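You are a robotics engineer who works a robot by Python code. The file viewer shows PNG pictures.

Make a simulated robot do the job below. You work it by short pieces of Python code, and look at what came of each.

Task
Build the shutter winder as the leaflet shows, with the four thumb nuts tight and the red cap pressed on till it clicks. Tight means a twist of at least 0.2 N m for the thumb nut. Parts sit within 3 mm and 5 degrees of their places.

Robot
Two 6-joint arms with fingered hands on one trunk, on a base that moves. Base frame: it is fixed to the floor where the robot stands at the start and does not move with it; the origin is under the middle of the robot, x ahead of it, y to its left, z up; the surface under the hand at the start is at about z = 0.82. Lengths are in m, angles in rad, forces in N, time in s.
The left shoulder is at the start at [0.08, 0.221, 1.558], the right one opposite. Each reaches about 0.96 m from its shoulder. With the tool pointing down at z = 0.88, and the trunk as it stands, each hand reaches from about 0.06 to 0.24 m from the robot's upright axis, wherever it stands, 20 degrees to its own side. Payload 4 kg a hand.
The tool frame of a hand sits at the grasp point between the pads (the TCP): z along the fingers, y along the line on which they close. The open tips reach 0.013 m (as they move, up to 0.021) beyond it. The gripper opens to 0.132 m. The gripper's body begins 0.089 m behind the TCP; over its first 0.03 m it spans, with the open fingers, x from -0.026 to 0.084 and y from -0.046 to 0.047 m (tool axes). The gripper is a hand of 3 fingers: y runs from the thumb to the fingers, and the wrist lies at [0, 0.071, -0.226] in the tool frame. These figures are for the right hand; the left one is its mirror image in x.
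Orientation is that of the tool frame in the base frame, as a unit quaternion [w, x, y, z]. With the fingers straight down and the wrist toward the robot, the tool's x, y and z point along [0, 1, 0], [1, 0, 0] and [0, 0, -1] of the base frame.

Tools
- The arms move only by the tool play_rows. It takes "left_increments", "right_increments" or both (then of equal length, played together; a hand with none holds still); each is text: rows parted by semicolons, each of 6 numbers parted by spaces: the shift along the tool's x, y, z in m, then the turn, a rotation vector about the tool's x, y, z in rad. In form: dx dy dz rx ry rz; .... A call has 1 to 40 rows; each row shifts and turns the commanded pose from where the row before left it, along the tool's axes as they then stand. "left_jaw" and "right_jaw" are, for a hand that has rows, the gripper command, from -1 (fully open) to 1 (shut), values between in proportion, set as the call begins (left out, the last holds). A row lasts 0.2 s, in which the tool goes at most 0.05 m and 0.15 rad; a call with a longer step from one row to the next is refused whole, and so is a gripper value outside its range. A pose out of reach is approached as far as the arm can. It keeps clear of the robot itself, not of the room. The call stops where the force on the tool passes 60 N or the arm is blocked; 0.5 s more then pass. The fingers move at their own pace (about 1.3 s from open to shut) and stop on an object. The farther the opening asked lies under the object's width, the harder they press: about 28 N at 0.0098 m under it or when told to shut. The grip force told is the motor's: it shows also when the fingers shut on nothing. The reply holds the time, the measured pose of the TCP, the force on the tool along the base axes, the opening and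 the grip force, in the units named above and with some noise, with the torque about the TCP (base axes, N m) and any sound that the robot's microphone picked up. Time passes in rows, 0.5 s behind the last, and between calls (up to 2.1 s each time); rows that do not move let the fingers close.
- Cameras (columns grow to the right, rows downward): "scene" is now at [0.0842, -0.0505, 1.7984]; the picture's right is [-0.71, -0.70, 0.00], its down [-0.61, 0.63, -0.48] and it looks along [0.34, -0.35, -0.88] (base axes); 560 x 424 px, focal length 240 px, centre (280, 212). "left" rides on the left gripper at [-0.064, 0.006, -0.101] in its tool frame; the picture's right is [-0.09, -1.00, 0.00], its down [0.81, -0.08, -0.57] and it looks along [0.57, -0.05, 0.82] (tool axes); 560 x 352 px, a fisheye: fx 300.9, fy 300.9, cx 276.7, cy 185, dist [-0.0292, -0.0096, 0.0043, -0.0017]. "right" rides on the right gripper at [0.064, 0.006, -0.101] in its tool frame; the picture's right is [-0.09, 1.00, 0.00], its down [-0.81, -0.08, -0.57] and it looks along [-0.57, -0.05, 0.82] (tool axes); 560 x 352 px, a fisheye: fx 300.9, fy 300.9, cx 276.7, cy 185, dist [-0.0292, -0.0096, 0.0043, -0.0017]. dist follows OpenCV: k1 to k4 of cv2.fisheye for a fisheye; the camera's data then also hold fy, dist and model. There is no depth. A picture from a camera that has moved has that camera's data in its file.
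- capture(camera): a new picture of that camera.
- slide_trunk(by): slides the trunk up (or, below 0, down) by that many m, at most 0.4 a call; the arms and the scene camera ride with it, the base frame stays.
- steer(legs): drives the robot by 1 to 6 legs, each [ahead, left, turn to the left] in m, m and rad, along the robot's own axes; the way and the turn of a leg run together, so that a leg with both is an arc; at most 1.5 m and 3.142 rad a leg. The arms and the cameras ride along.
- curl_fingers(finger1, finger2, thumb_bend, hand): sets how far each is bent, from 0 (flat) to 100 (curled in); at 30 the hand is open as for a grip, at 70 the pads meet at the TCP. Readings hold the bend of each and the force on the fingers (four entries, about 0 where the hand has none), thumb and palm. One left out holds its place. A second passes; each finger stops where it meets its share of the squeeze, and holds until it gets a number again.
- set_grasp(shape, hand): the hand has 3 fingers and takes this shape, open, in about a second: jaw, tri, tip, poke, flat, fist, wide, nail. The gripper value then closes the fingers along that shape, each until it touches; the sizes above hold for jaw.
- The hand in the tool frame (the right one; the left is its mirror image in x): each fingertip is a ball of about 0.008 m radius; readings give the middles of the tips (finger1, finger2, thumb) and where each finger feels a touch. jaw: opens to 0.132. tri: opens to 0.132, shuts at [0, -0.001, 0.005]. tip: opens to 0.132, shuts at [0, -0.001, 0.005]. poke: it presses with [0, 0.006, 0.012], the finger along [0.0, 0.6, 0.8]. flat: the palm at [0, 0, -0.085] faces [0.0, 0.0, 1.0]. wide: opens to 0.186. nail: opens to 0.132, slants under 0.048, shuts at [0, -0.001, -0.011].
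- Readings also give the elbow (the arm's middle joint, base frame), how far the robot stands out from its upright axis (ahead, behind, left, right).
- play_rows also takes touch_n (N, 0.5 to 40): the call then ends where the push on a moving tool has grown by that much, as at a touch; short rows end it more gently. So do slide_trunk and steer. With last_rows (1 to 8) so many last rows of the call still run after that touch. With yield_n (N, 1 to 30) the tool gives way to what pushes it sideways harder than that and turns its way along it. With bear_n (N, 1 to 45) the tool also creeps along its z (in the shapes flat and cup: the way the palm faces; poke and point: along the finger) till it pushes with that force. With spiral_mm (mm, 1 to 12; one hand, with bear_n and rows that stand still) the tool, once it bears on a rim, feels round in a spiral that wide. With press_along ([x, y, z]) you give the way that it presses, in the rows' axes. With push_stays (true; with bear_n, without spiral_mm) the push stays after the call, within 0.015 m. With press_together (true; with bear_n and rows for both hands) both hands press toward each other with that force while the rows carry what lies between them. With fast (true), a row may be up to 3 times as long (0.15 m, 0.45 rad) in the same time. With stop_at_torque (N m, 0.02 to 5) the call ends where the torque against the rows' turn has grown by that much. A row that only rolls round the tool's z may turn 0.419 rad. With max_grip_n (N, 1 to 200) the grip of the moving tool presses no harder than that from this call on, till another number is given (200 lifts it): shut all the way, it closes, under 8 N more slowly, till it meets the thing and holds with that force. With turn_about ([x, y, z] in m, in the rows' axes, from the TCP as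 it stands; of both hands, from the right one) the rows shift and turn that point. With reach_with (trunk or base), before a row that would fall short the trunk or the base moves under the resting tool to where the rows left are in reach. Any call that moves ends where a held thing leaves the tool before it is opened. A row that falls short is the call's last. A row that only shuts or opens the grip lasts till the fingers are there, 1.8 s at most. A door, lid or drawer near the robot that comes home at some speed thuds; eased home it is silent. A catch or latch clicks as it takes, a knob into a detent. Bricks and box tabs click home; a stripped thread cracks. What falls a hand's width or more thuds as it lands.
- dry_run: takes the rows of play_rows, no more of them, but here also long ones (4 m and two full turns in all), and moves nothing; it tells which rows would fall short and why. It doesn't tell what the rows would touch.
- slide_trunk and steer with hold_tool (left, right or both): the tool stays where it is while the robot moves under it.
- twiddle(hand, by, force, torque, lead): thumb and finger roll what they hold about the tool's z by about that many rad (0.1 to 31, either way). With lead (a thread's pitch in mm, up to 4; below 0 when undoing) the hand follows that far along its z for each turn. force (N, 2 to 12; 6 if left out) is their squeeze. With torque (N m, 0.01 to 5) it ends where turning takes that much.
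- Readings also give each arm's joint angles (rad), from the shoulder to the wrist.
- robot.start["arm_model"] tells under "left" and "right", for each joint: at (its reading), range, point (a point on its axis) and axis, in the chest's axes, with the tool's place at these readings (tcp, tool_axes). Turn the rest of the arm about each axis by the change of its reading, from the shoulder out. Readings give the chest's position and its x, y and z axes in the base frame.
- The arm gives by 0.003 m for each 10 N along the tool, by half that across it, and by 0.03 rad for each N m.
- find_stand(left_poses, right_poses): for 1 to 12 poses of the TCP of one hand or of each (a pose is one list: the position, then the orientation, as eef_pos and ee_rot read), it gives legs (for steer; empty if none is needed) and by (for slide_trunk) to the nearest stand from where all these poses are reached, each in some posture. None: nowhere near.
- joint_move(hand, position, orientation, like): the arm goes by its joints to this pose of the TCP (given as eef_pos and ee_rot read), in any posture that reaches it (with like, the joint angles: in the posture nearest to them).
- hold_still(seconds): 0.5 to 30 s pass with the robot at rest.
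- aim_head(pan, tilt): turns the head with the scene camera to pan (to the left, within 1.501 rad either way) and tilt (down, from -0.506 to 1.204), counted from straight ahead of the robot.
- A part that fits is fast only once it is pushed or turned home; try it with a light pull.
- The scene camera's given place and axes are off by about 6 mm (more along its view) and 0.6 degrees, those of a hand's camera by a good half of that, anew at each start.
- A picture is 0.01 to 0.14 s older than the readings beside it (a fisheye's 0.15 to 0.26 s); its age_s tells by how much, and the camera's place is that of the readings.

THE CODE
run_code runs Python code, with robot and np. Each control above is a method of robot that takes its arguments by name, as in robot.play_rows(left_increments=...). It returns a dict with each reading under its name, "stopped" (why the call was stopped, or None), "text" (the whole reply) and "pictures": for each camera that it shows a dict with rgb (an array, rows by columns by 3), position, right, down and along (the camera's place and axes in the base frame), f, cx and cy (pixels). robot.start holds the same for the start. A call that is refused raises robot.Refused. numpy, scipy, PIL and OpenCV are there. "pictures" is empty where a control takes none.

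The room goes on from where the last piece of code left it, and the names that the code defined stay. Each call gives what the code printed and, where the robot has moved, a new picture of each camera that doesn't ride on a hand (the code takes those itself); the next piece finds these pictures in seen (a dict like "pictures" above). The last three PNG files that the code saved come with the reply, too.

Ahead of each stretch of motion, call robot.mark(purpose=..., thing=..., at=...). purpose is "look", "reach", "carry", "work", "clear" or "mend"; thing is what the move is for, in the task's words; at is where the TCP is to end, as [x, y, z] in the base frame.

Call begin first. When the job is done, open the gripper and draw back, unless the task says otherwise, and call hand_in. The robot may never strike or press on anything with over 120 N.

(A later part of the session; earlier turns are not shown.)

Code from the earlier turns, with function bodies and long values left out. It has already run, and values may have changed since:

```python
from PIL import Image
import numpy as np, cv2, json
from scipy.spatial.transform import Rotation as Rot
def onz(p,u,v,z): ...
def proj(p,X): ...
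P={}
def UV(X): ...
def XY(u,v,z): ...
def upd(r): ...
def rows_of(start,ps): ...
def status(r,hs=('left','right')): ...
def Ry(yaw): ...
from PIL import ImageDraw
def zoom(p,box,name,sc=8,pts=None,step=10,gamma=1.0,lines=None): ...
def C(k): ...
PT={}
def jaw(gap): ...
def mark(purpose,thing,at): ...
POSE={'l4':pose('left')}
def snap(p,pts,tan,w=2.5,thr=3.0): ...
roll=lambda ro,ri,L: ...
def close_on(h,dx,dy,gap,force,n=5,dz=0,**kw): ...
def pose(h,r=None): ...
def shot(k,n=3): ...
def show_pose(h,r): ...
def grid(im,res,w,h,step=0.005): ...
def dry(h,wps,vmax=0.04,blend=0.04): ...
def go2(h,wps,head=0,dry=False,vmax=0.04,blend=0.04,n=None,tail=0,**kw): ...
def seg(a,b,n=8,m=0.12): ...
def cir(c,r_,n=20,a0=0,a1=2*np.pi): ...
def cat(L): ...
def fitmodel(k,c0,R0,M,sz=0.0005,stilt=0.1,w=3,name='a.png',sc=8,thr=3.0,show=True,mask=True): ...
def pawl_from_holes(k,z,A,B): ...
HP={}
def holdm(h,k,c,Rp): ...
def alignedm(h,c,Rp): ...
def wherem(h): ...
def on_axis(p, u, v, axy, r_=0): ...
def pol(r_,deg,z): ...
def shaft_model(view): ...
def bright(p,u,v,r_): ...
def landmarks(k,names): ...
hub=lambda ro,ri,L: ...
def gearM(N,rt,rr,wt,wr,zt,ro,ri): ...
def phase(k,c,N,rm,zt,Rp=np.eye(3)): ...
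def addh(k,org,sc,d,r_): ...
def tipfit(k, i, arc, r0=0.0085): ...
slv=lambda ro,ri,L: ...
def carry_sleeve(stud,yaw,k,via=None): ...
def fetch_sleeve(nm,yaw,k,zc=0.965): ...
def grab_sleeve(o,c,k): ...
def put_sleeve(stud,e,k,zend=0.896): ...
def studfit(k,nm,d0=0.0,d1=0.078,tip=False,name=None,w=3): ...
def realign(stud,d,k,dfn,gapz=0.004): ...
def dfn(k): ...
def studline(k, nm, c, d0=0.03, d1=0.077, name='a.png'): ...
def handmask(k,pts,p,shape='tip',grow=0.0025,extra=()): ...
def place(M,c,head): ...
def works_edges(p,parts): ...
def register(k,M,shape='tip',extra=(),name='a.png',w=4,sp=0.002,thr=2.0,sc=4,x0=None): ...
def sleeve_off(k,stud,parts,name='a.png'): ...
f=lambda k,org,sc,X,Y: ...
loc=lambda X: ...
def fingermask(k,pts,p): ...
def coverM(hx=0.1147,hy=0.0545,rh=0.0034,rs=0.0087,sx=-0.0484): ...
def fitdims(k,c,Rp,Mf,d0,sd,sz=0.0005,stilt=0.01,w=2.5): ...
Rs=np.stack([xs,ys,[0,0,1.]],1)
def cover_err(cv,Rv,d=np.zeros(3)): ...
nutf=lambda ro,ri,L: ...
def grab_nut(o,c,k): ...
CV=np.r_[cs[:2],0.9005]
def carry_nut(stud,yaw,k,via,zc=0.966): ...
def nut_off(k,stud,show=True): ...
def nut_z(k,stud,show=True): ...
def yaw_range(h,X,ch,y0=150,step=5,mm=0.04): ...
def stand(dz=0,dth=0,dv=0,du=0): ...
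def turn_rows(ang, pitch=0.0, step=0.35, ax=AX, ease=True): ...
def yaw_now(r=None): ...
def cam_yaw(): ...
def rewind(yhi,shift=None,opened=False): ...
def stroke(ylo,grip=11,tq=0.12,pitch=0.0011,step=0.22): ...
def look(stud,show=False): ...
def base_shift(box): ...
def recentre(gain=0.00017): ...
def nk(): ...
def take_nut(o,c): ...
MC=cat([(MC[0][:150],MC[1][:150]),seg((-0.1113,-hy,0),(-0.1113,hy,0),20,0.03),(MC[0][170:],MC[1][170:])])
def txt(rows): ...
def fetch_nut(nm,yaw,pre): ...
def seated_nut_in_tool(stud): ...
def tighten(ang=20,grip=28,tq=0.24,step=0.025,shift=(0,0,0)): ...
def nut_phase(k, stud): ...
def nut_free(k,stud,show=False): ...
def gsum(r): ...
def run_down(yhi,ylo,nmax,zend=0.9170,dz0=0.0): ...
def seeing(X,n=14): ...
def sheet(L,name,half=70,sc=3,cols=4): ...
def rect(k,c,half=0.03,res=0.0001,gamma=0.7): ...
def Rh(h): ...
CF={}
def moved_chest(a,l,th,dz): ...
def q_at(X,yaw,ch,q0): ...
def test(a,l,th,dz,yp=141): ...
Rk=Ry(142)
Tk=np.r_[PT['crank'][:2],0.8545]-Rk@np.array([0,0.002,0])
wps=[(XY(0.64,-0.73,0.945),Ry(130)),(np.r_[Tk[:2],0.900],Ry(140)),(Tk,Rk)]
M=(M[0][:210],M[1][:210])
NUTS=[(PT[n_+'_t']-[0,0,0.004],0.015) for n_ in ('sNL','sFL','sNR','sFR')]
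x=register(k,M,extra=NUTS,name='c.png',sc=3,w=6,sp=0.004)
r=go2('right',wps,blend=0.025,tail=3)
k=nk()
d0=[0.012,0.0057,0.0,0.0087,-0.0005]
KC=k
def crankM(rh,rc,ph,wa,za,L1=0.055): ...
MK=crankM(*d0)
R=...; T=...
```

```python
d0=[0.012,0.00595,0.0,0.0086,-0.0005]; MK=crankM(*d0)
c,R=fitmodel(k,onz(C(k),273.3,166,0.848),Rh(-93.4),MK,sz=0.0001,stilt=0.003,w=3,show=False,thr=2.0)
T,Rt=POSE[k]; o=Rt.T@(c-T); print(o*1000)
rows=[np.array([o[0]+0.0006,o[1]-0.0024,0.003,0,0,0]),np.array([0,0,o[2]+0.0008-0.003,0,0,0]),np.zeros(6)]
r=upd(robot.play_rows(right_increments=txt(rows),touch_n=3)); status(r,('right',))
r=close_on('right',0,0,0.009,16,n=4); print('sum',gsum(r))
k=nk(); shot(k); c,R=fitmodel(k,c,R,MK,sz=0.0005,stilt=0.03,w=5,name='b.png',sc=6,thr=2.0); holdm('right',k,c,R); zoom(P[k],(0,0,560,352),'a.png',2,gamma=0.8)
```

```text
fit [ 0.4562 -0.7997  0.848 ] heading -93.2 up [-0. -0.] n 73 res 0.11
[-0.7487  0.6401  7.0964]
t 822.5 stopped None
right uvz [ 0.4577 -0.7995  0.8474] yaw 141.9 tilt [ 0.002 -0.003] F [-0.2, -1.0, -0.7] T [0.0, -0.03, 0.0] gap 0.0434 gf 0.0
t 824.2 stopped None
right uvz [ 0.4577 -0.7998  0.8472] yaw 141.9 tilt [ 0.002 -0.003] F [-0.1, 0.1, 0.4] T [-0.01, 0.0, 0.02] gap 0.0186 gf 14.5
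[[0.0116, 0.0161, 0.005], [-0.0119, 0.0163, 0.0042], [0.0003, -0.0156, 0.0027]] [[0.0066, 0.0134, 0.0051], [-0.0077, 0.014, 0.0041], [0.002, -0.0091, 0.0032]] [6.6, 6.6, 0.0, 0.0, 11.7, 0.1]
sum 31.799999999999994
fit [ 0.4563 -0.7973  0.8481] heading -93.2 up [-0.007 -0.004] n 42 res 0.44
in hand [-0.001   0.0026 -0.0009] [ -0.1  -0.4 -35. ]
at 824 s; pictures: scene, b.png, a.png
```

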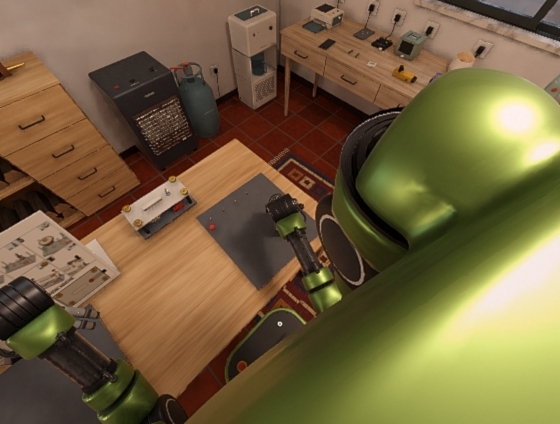

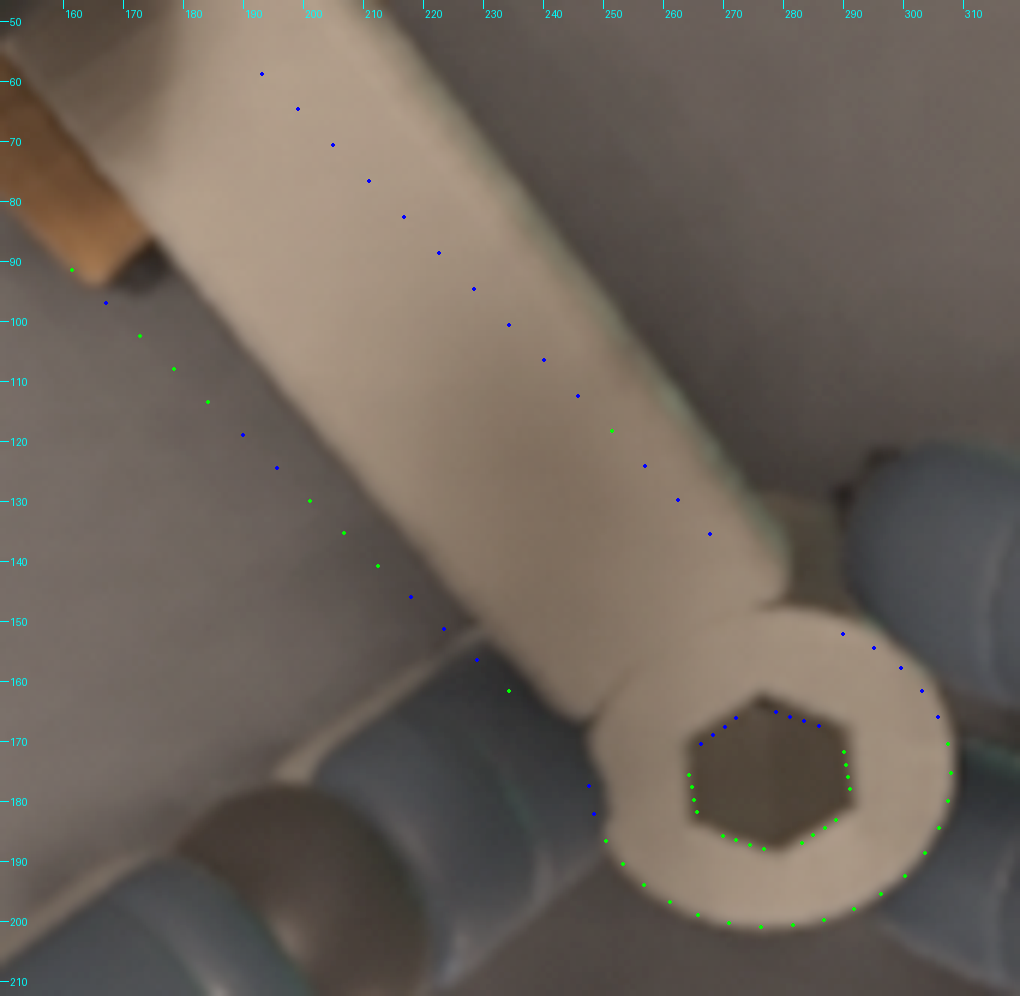

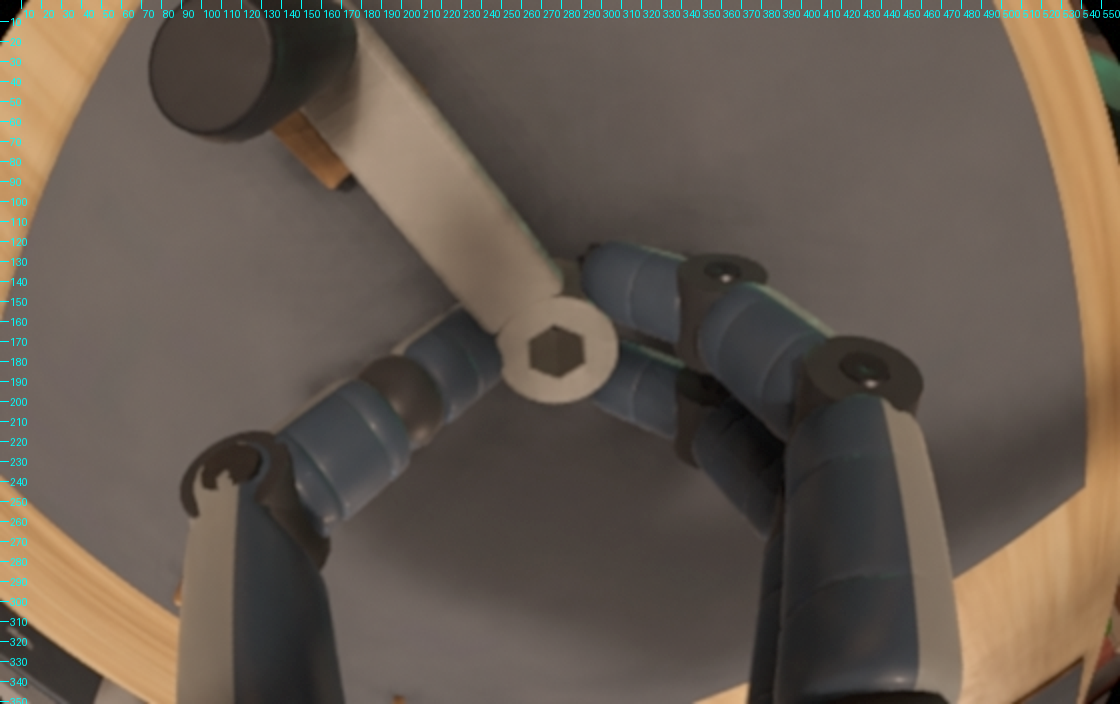

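```python
c,R=fitmodel(k,onz(C(k),277.5,175,0.848),Rh(-99.3),MK,sz=0.0005,stilt=0.03,w=5,name='b.png',sc=6,thr=2.0); holdm('right',k,c,R)
# shaft hexagon heading from the pictures
def hexM(rc,z=0): return cat([seg((rc*np.cos(j*np.pi/3),rc*np.sin(j*np.pi/3),z),(rc*np.cos((j+1)*np.pi/3),rc*np.sin((j+1)*np.pi/3),z),5,0.2) for j in range(6)])
W=Image.new('RGB',(1400,700))
for i,kk in enumerate(['r132','r126']):
    im=rect(kk,np.r_[PT['tip'][:2],0.926],0.014,0.00004,gamma=1.3); W.paste(im,(i*700,0))
W.save('a.png')
```

```text
fit [ 0.4563 -0.7974  0.8481] heading -99.1 up [-0.007 -0.004] n 46 res 0.25
in hand [-0.001   0.0026 -0.0009] [ -0.1  -0.4 -29. ]
at 824 s; pictures: b.png, a.png
```

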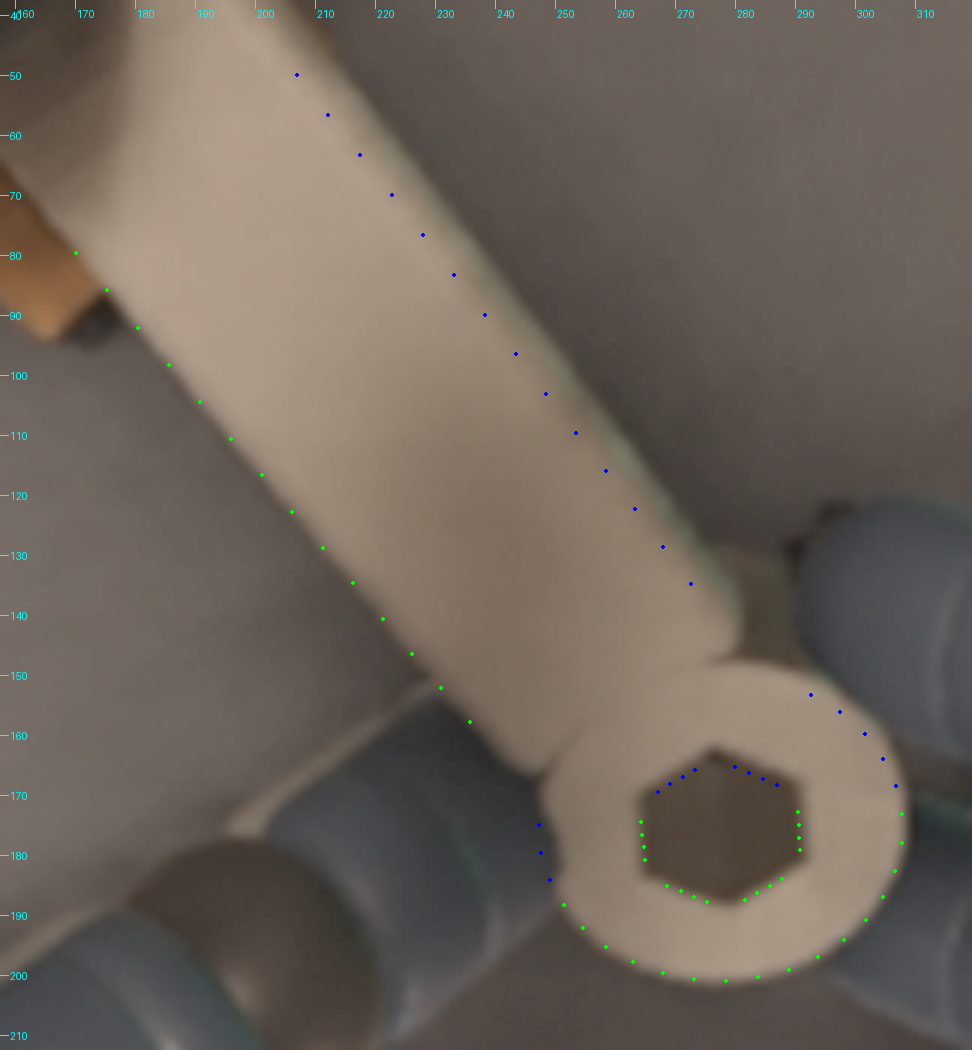

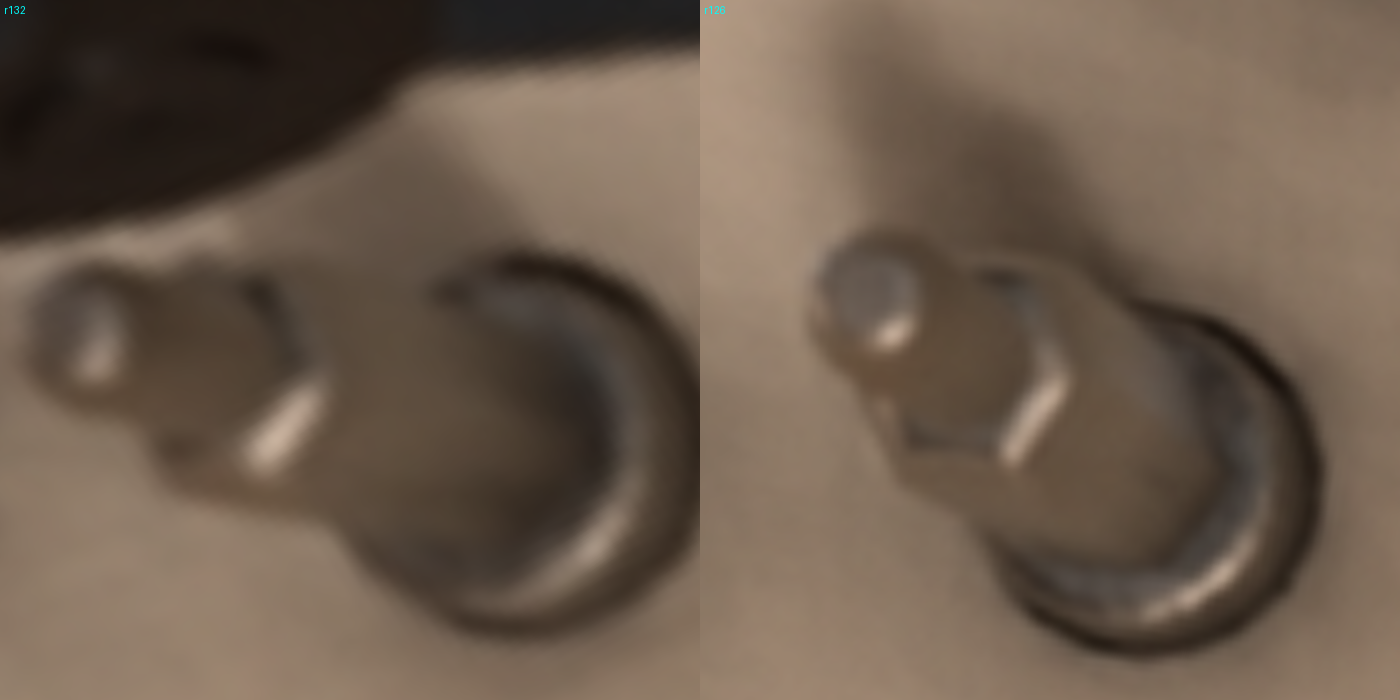

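```python
def fit_crank(k,c,R,name='b.png',show=True):
    best=None; p=C(k)
    for dz in (0,0.002,-0.002):
        for dp in (0,0.04,-0.04,-0.08,0.08):
            v=(p['position']-c); c1=c+v*dz/v[2]; R1=R@Rot.from_euler('y',dp).as_matrix()
            import io,contextlib
            with contextlib.redirect_stdout(io.StringIO()):
                c2,R2=fitmodel(k,c1,R1,MK,sz=0.003,stilt=0.1,w=4,show=False,thr=2.0)
            pts=c2+MK[0]@R2.T; E,nr,ok=snap(p,pts,MK[1]@R2.T,1.25,2.0); res=np.abs(((proj(p,pts)-E)*nr).sum(1)); sc_=(ok&(res<0.5)).sum()
            if best is None or sc_>best[0]: best=(sc_,c2,R2)
    print('score',best[0],'of',len(MK[0]))
    return fitmodel(k,best[1],best[2],MK,sz=0.003,stilt=0.1,w=1.5,name=name,sc=6,thr=2.0,show=show)
c,R=fit_crank(k,onz(C(k),277.7,175.2,0.849),Rh(-100.5)); holdm('right',k,c,R); KG=k
```

```text
score 69 of 76
fit [ 0.4549 -0.7988  0.8503] heading -98.5 up [-0.061 -0.021] n 67 res 0.12
in hand [ 0.001   0.0028 -0.0031] [  2.4  -2.6 -29.6]
at 824 s; pictures: b.png
```

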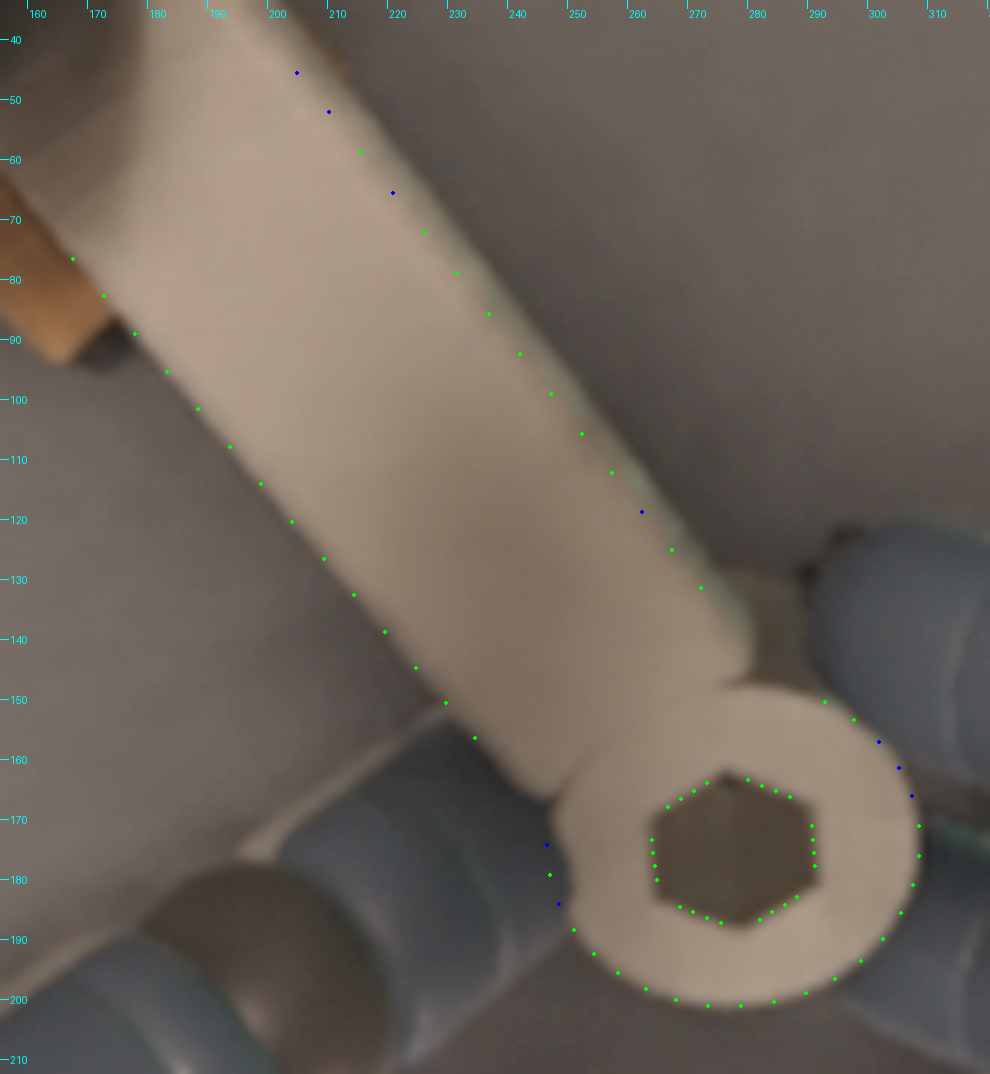

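```python
cK,RK=fitmodel(KC,onz(C(KC),273.3,166,0.848),Rh(-93.3),MK,sz=0.0001,stilt=0.0005,w=3,show=False,thr=2.0)
def knobM(L,H,rk): return cir((L,0,H),rk,28)
from scipy.optimize import least_squares
p=C(KC); x=np.array([0.0733,0.0343,0.008])
for it in range(6):
    X,Tn=knobM(*x); E,nr,ok=snap(p,cK+X@RK.T,Tn@RK.T,4 if it<2 else 1.5,1.0)
    x=least_squares(lambda x:(((proj(p,cK+knobM(*x)[0]@RK.T)-E)*nr).sum(1))[ok],x,loss='soft_l1',x_scale=1e-3).x
print(x*1000,ok.sum()); KN=x
MK=cat([crankM(*d0),knobM(*KN)])
fitmodel(KC,cK,RK,MK,sz=0.003,stilt=0.1,w=2,name='a.png',sc=4,thr=1.5)
c,R=fit_crank(k,c,R); holdm('right',k,c,R)
```

```text
fit [ 0.4562 -0.7997  0.848 ] heading -93.2 up [-0. -0.] n 73 res 0.11
[73.5768 35.4684  8.7889] 27
fit [ 0.4562 -0.7997  0.8479] heading -93.1 up [-0.    -0.002] n 98 res 0.14
score 83 of 104
fit [ 0.455  -0.7987  0.8502] heading -98.6 up [-0.062 -0.013] n 87 res 0.13
in hand [ 0.0009  0.0028 -0.003 ] [  2.6  -2.2 -29.4]
at 824 s; pictures: a.png, b.png
```

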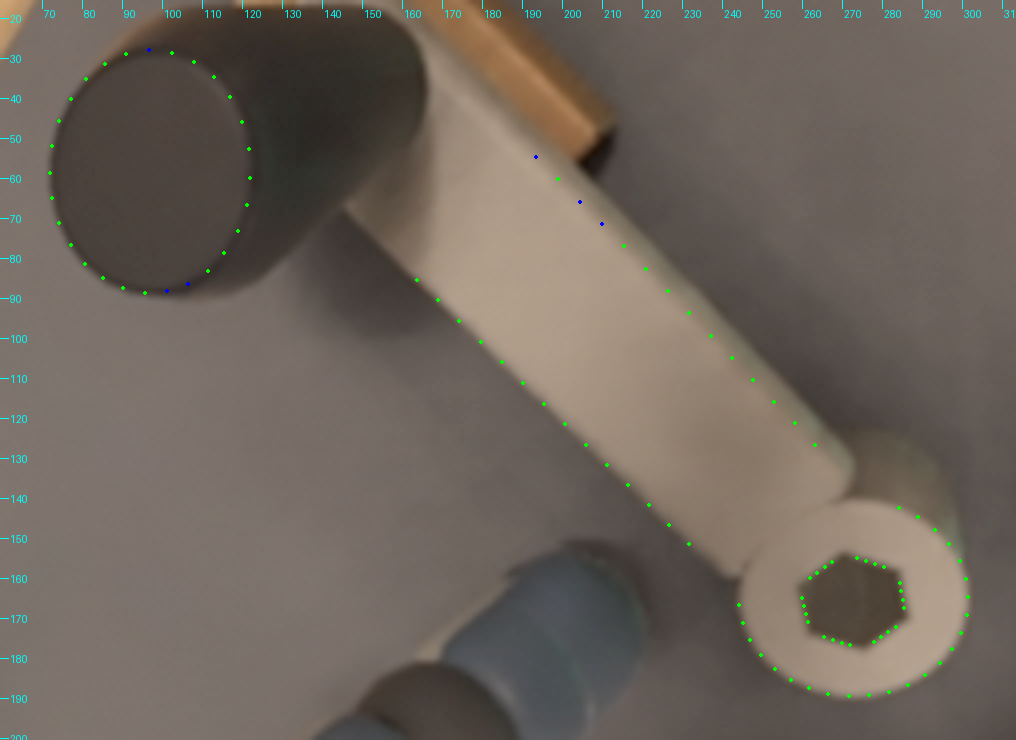

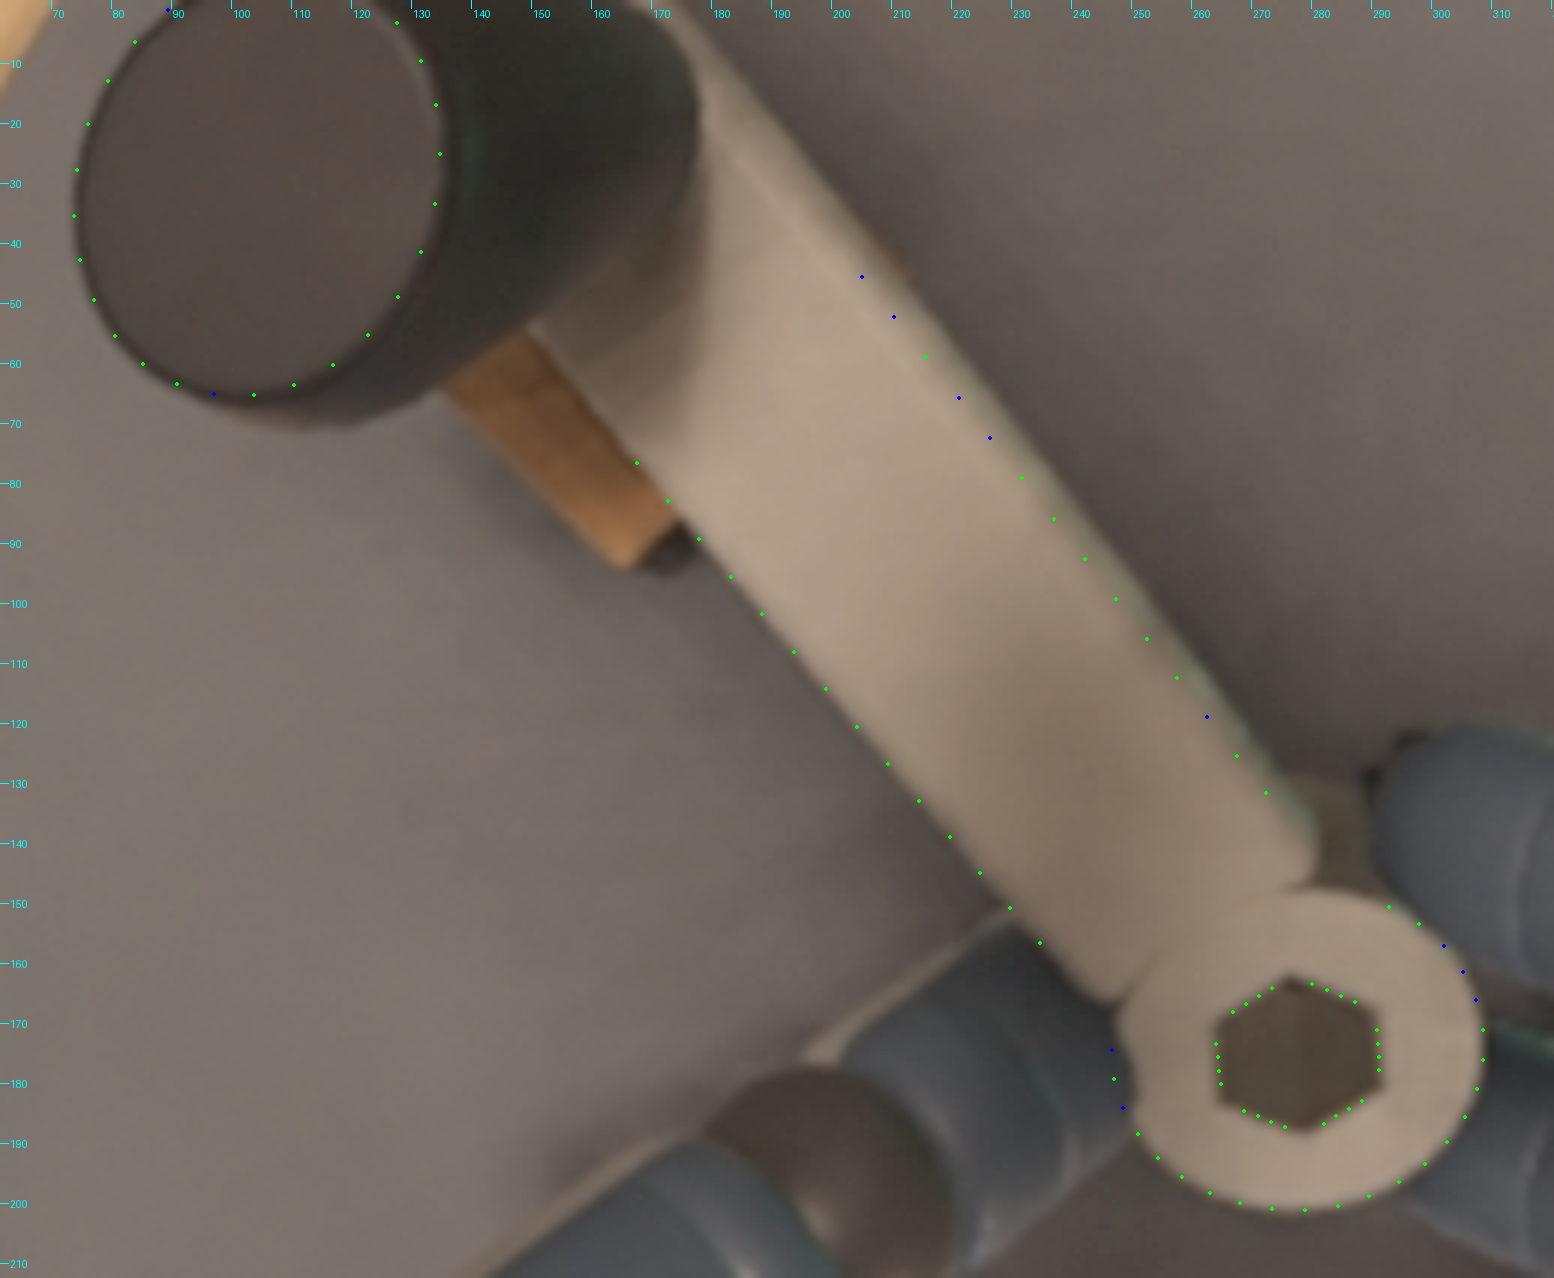

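```python
HH=0.0197
Tt,Rt=alignedm('right',PT['tip']+[0,0,HH+0.008],Rh(238.6))
T,R=pose('right'); Rm=Rot.from_rotvec(0.5*Rot.from_matrix(Rt@R.T).as_rotvec()).as_matrix()@R
wps=[(np.r_[T[:2],0.895],R),(XY(0.62,-0.70,0.962),Rm),(np.r_[Tt[:2],Tt[2]+0.012],Rt),(Tt,Rt)]
go2('right',wps,dry=True,vmax=0.032,blend=0.018)
mark('carry','crank',Tt-[0,0,0.036])
r=go2('right',wps,vmax=0.032,blend=0.018,tail=3); print(r['right_fingertips'],r['right_finger forces'],r.get('right_mean force'))
k=nk(); shot(k); zoom(P[k],(0,0,560,352),'a.png',2,gamma=0.8)
def crank_off(k,show=True,hd=238.6):
    T,R=POSE[k]; c,Rp=fit_crank(k,T+R@HP['right'][0],R@HP['right'][1],show=show); holdm('right',k,c,Rp)
    M=(CV+MC[0]@Rs.T,MC[1]@Rs.T); M=(M[0][:210],M[1][:210])
    ext=NUTS+[(c+Rp@np.array([0,0,-z]),0.0135) for z in (0,0.01,0.02)]+[(c+Rp@np.array([l,0,-0.003]),0.0115) for l in np.arange(0.01,0.085,0.006)]+[(c+Rp@np.array([KN[0],0,z]),0.012) for z in np.arange(0,0.04,0.005)]
    x=register(k,M,extra=ext,name='c.png' if show else None,sc=3,w=5,sp=0.003)
    bot=c+x-Rp[:,2]*HH; e=PT['tip']-bot
    print('  tip-bottom',np.round(UV(e)*1000,1),'tool',np.round(R.T@e*1000,1),'hub top',np.round(UV(c+x),4)); return e,c,Rp,x
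e,c,Rp,x=crank_off(k)
```

```text
18 maxerr 0.0000 minmargin 0.19(end 0.57) elbow zmin 1.049 qend [-0.22  0.9   0.    0.68 -0.64 -1.44 -1.84] every row is in reach
t 829.3 stopped None
right uvz [ 0.8285 -0.5815  0.9583] yaw 119.2 tilt [-0.067  0.01 ] F [-0.2, -0.1, 0.5] T [0.01, 0.0, 0.02] gap 0.0187 gf 11.3
  err mm [-0.7  0.6 -2.3] maxerr 0.0000 minmargin 0.19(end 0.57) elbow zmin 1.049 qend [-0.22  0.9   0.    0.68 -0.64 -1.44 -1.84]
[[0.0121, 0.015, 0.0035], [-0.0119, 0.0163, 0.0042], [0.0, -0.0164, 0.003]] [6.4, 5.8, 0.0, 0.0, 9.4, 0.1] [0.37, 0.08, -0.42]
score 83 of 104
fit [ 0.8269 -0.5801  0.9612] heading -121.9 up [ 0.01 -0.03] n 92 res 0.18
in hand [ 0.0008  0.0021 -0.0028] [  1.1  -3.  -28.8]
r136 camera shift [ 1.2 -2.2 -0.8] sd [0.05 0.14 0.21] n 59 res 0.11
  tip-bottom [-0.7  1.6 -4.7] tool [-0.4  1.6  4.8] hub top [ 0.8281 -0.5822  0.9604]
at 829 s; pictures: scene, a.png, b.png, c.png
```

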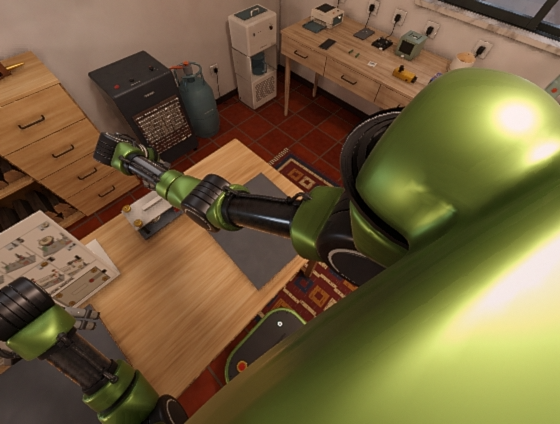

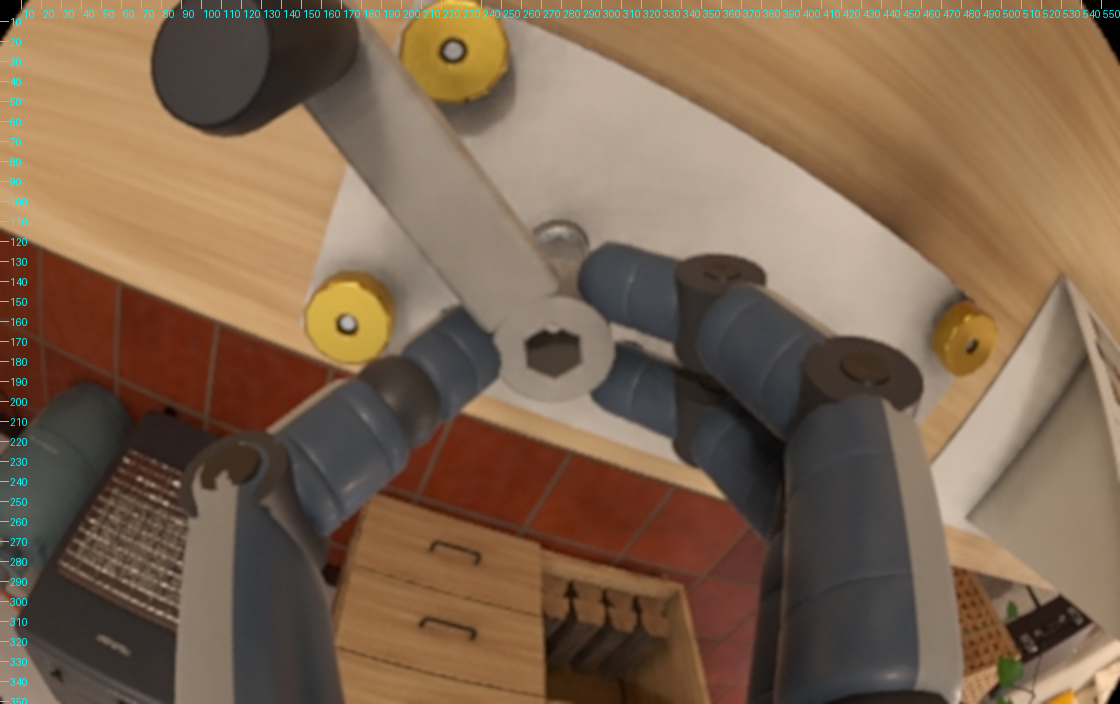

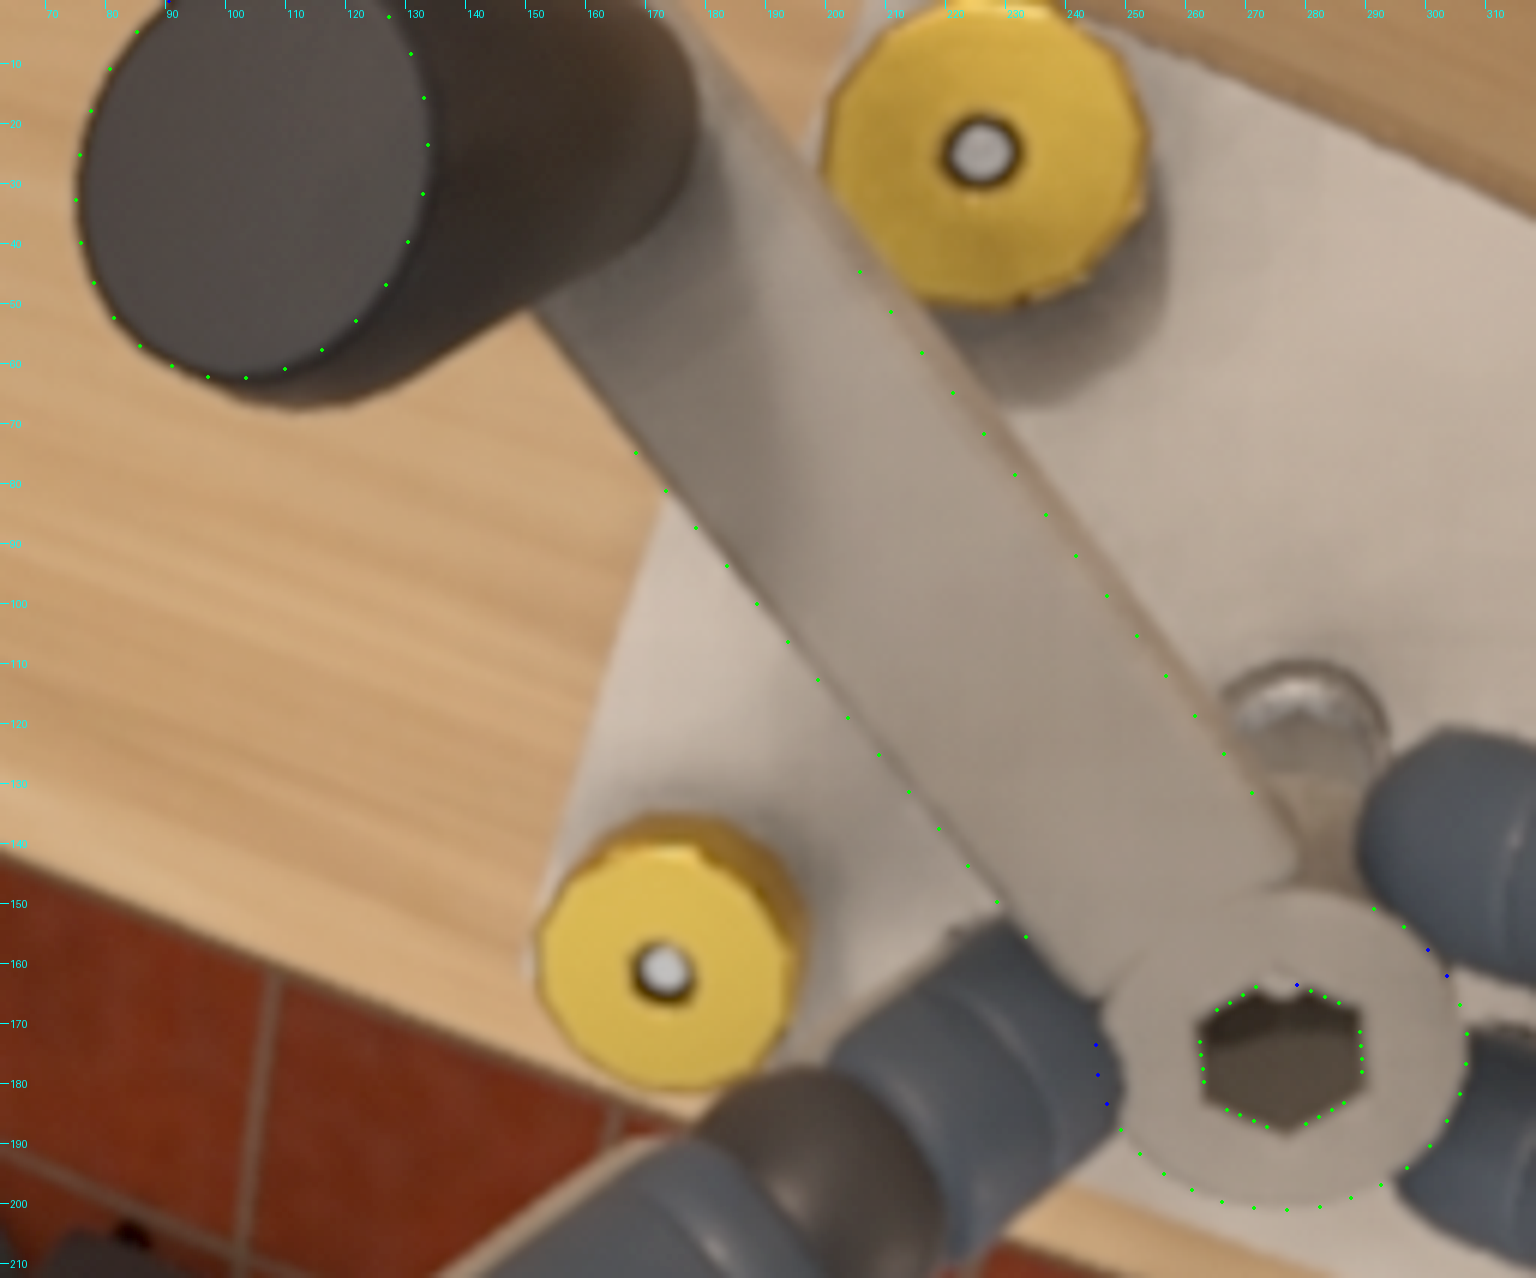

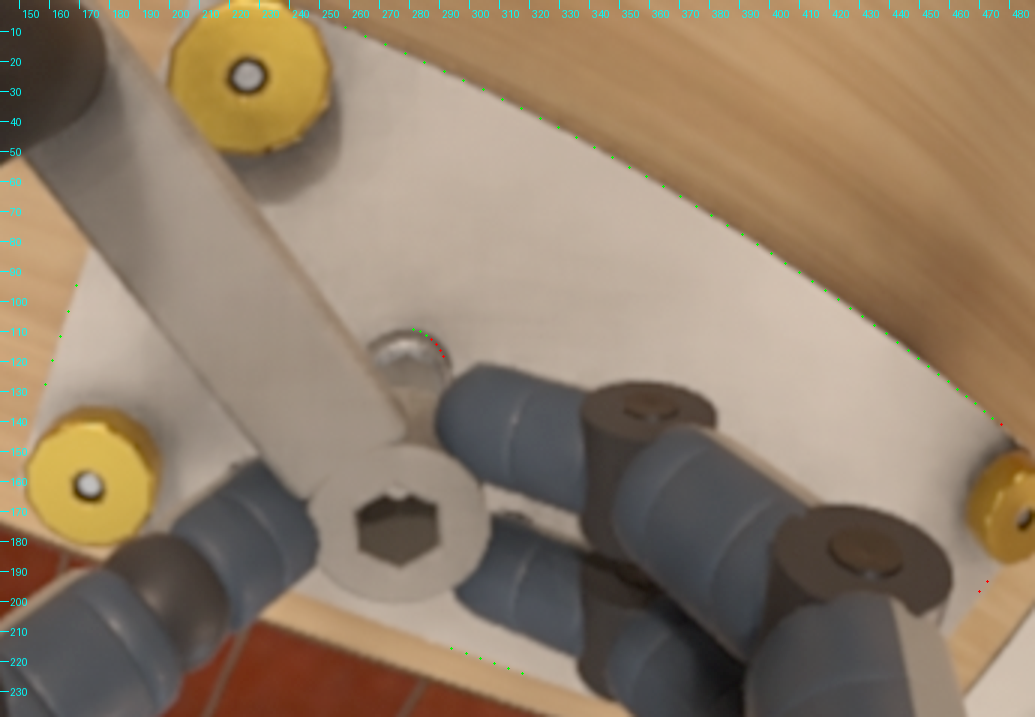

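```python
p=C(k); g=np.asarray(P[k]['rgb'],float)
def blob(u,v,r_=5):
    for it in range(4):
        yy,xx=np.mgrid[int(v)-r_-1:int(v)+r_+2,int(u)-r_-1:int(u)+r_+2]; w=g[yy,xx,2].copy(); m=(xx-u)**2+(yy-v)**2<r_**2; w=np.clip(w-0.5*w[m].max(),0,None)*m
        u,v=(w*xx).sum()/w.sum(),(w*yy).sum()/w.sum()
    return np.array([u,v])
obs={'sNR':blob(226,25,7),'sFR':blob(173,161,6),'sNL':blob(486,172,4)}
def pp(x): q=dict(p); q['position']=p['position']+x; return q
for n_,uv in obs.items(): print(n_,uv,proj(pp(x),PT[n_+'_t'])[0])
s_=least_squares(lambda x:np.concatenate([proj(pp(x),PT[n_+'_t'])[0]-uv for n_,uv in obs.items()]),np.zeros(3),x_scale=1e-3); print(UV(s_.x)*1000,s_.fun)
im=zoom(P[k],(255,95,305,145),None,16,gamma=1.0); d=ImageDraw.Draw(im)
for z,r_,col in [(0.908,0.008,(255,0,0)),(0.9005,0.008,(0,255,0)),(0.9005,0.009,(0,0,255))]:
    for q in proj(pp(x),np.r_[PT['tip'][:2],z]+cir((0,0,0),r_,40)[0]): X_,Y_=(q-[255,95]+0.5)*16; d.ellipse([X_-2,Y_-2,X_+2,Y_+2],fill=col)
im.save('a.png')
```

```text
sNR [226.2955  24.8394] [225.1809  25.9599]
sFR [173.4155 160.9949] [173.9475 159.9693]
sNL [484.5064 170.2451] [482.5334 170.1176]
[ 1.9575 -2.4786 -2.6518] [-0.4545  0.0263  0.4756 -0.4398  0.152   0.483 ]
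at 829 s; pictures: a.png
```

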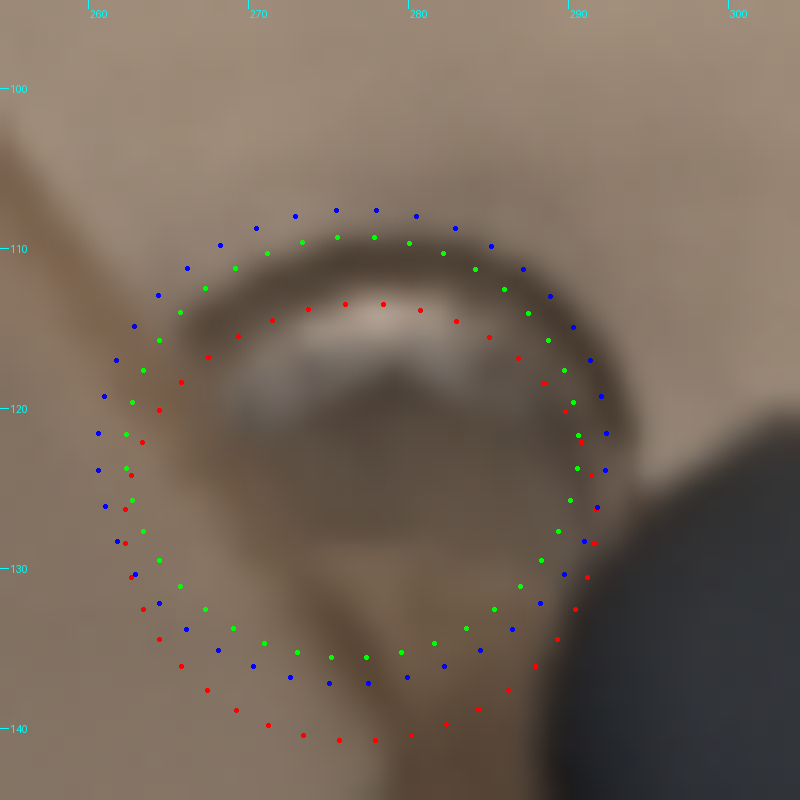

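```python
T,R=POSE[k]; bot=c-Rp[:,2]*HH
tgt=bot+R@np.array([-0.0003,0.0024,0]); tgt[2]=bot[2]-0.001
Tt,Rt=alignedm('right',tgt+[0,0,HH],Rh(238.6))
ps=[(Tt,Rt),(Tt,Rt)]+[(Tt-[0,0,z],Rt) for z in (0.003,0.007,0.0105,0.0125,0.0145,0.0165,0.019,0.022,0.025,0.028,0.031,0.0335)]
T0=pose('right')[0]
r=upd(robot.play_rows(right_increments=txt(rows_of(pose('right'),ps)),touch_n=3.5)); status(r,('right',)); print('moved',UV(pose('right')[0]-T0)*1000,r['right_finger forces'])
k=nk(); shot(k); zoom(P[k],(180,90,380,250),'a.png',5,gamma=0.8); e,c,Rp,x=crank_off(k)
```

```text
t 831.8 stopped stopped in row 10 (right hand): the force on the tool changed by as much as was asked; the commanded pose now lies on the row's line, as far along as the tool got
right uvz [ 0.8281 -0.5803  0.9441] yaw 119.7 tilt [-0.056 -0.022] F [-0.2, -0.3, 1.2] T [0.03, -0.01, -0.02] gap 0.0193 gf 14.7
moved [ -0.4053   1.147  -14.2   ] [7.9, 7.4, 0.0, 0.0, 11.9, 0.1]
score 83 of 104
fit [ 0.8265 -0.5788  0.9474] heading -121.5 up [ 0.008 -0.005] n 93 res 0.13
in hand [ 0.0008  0.0021 -0.0032] [  0.6  -3.  -28.7]
r137 camera shift [ 1.4 -2.1 -0.3] sd [0.05 0.11 0.12] n 74 res 0.13
  tip-bottom [-0.6  0.8  8.6] tool [ 0.6  1.  -8.6] hub top [ 0.8279 -0.5809  0.9471]
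at 832 s; pictures: scene, a.png, b.png, c.png
```

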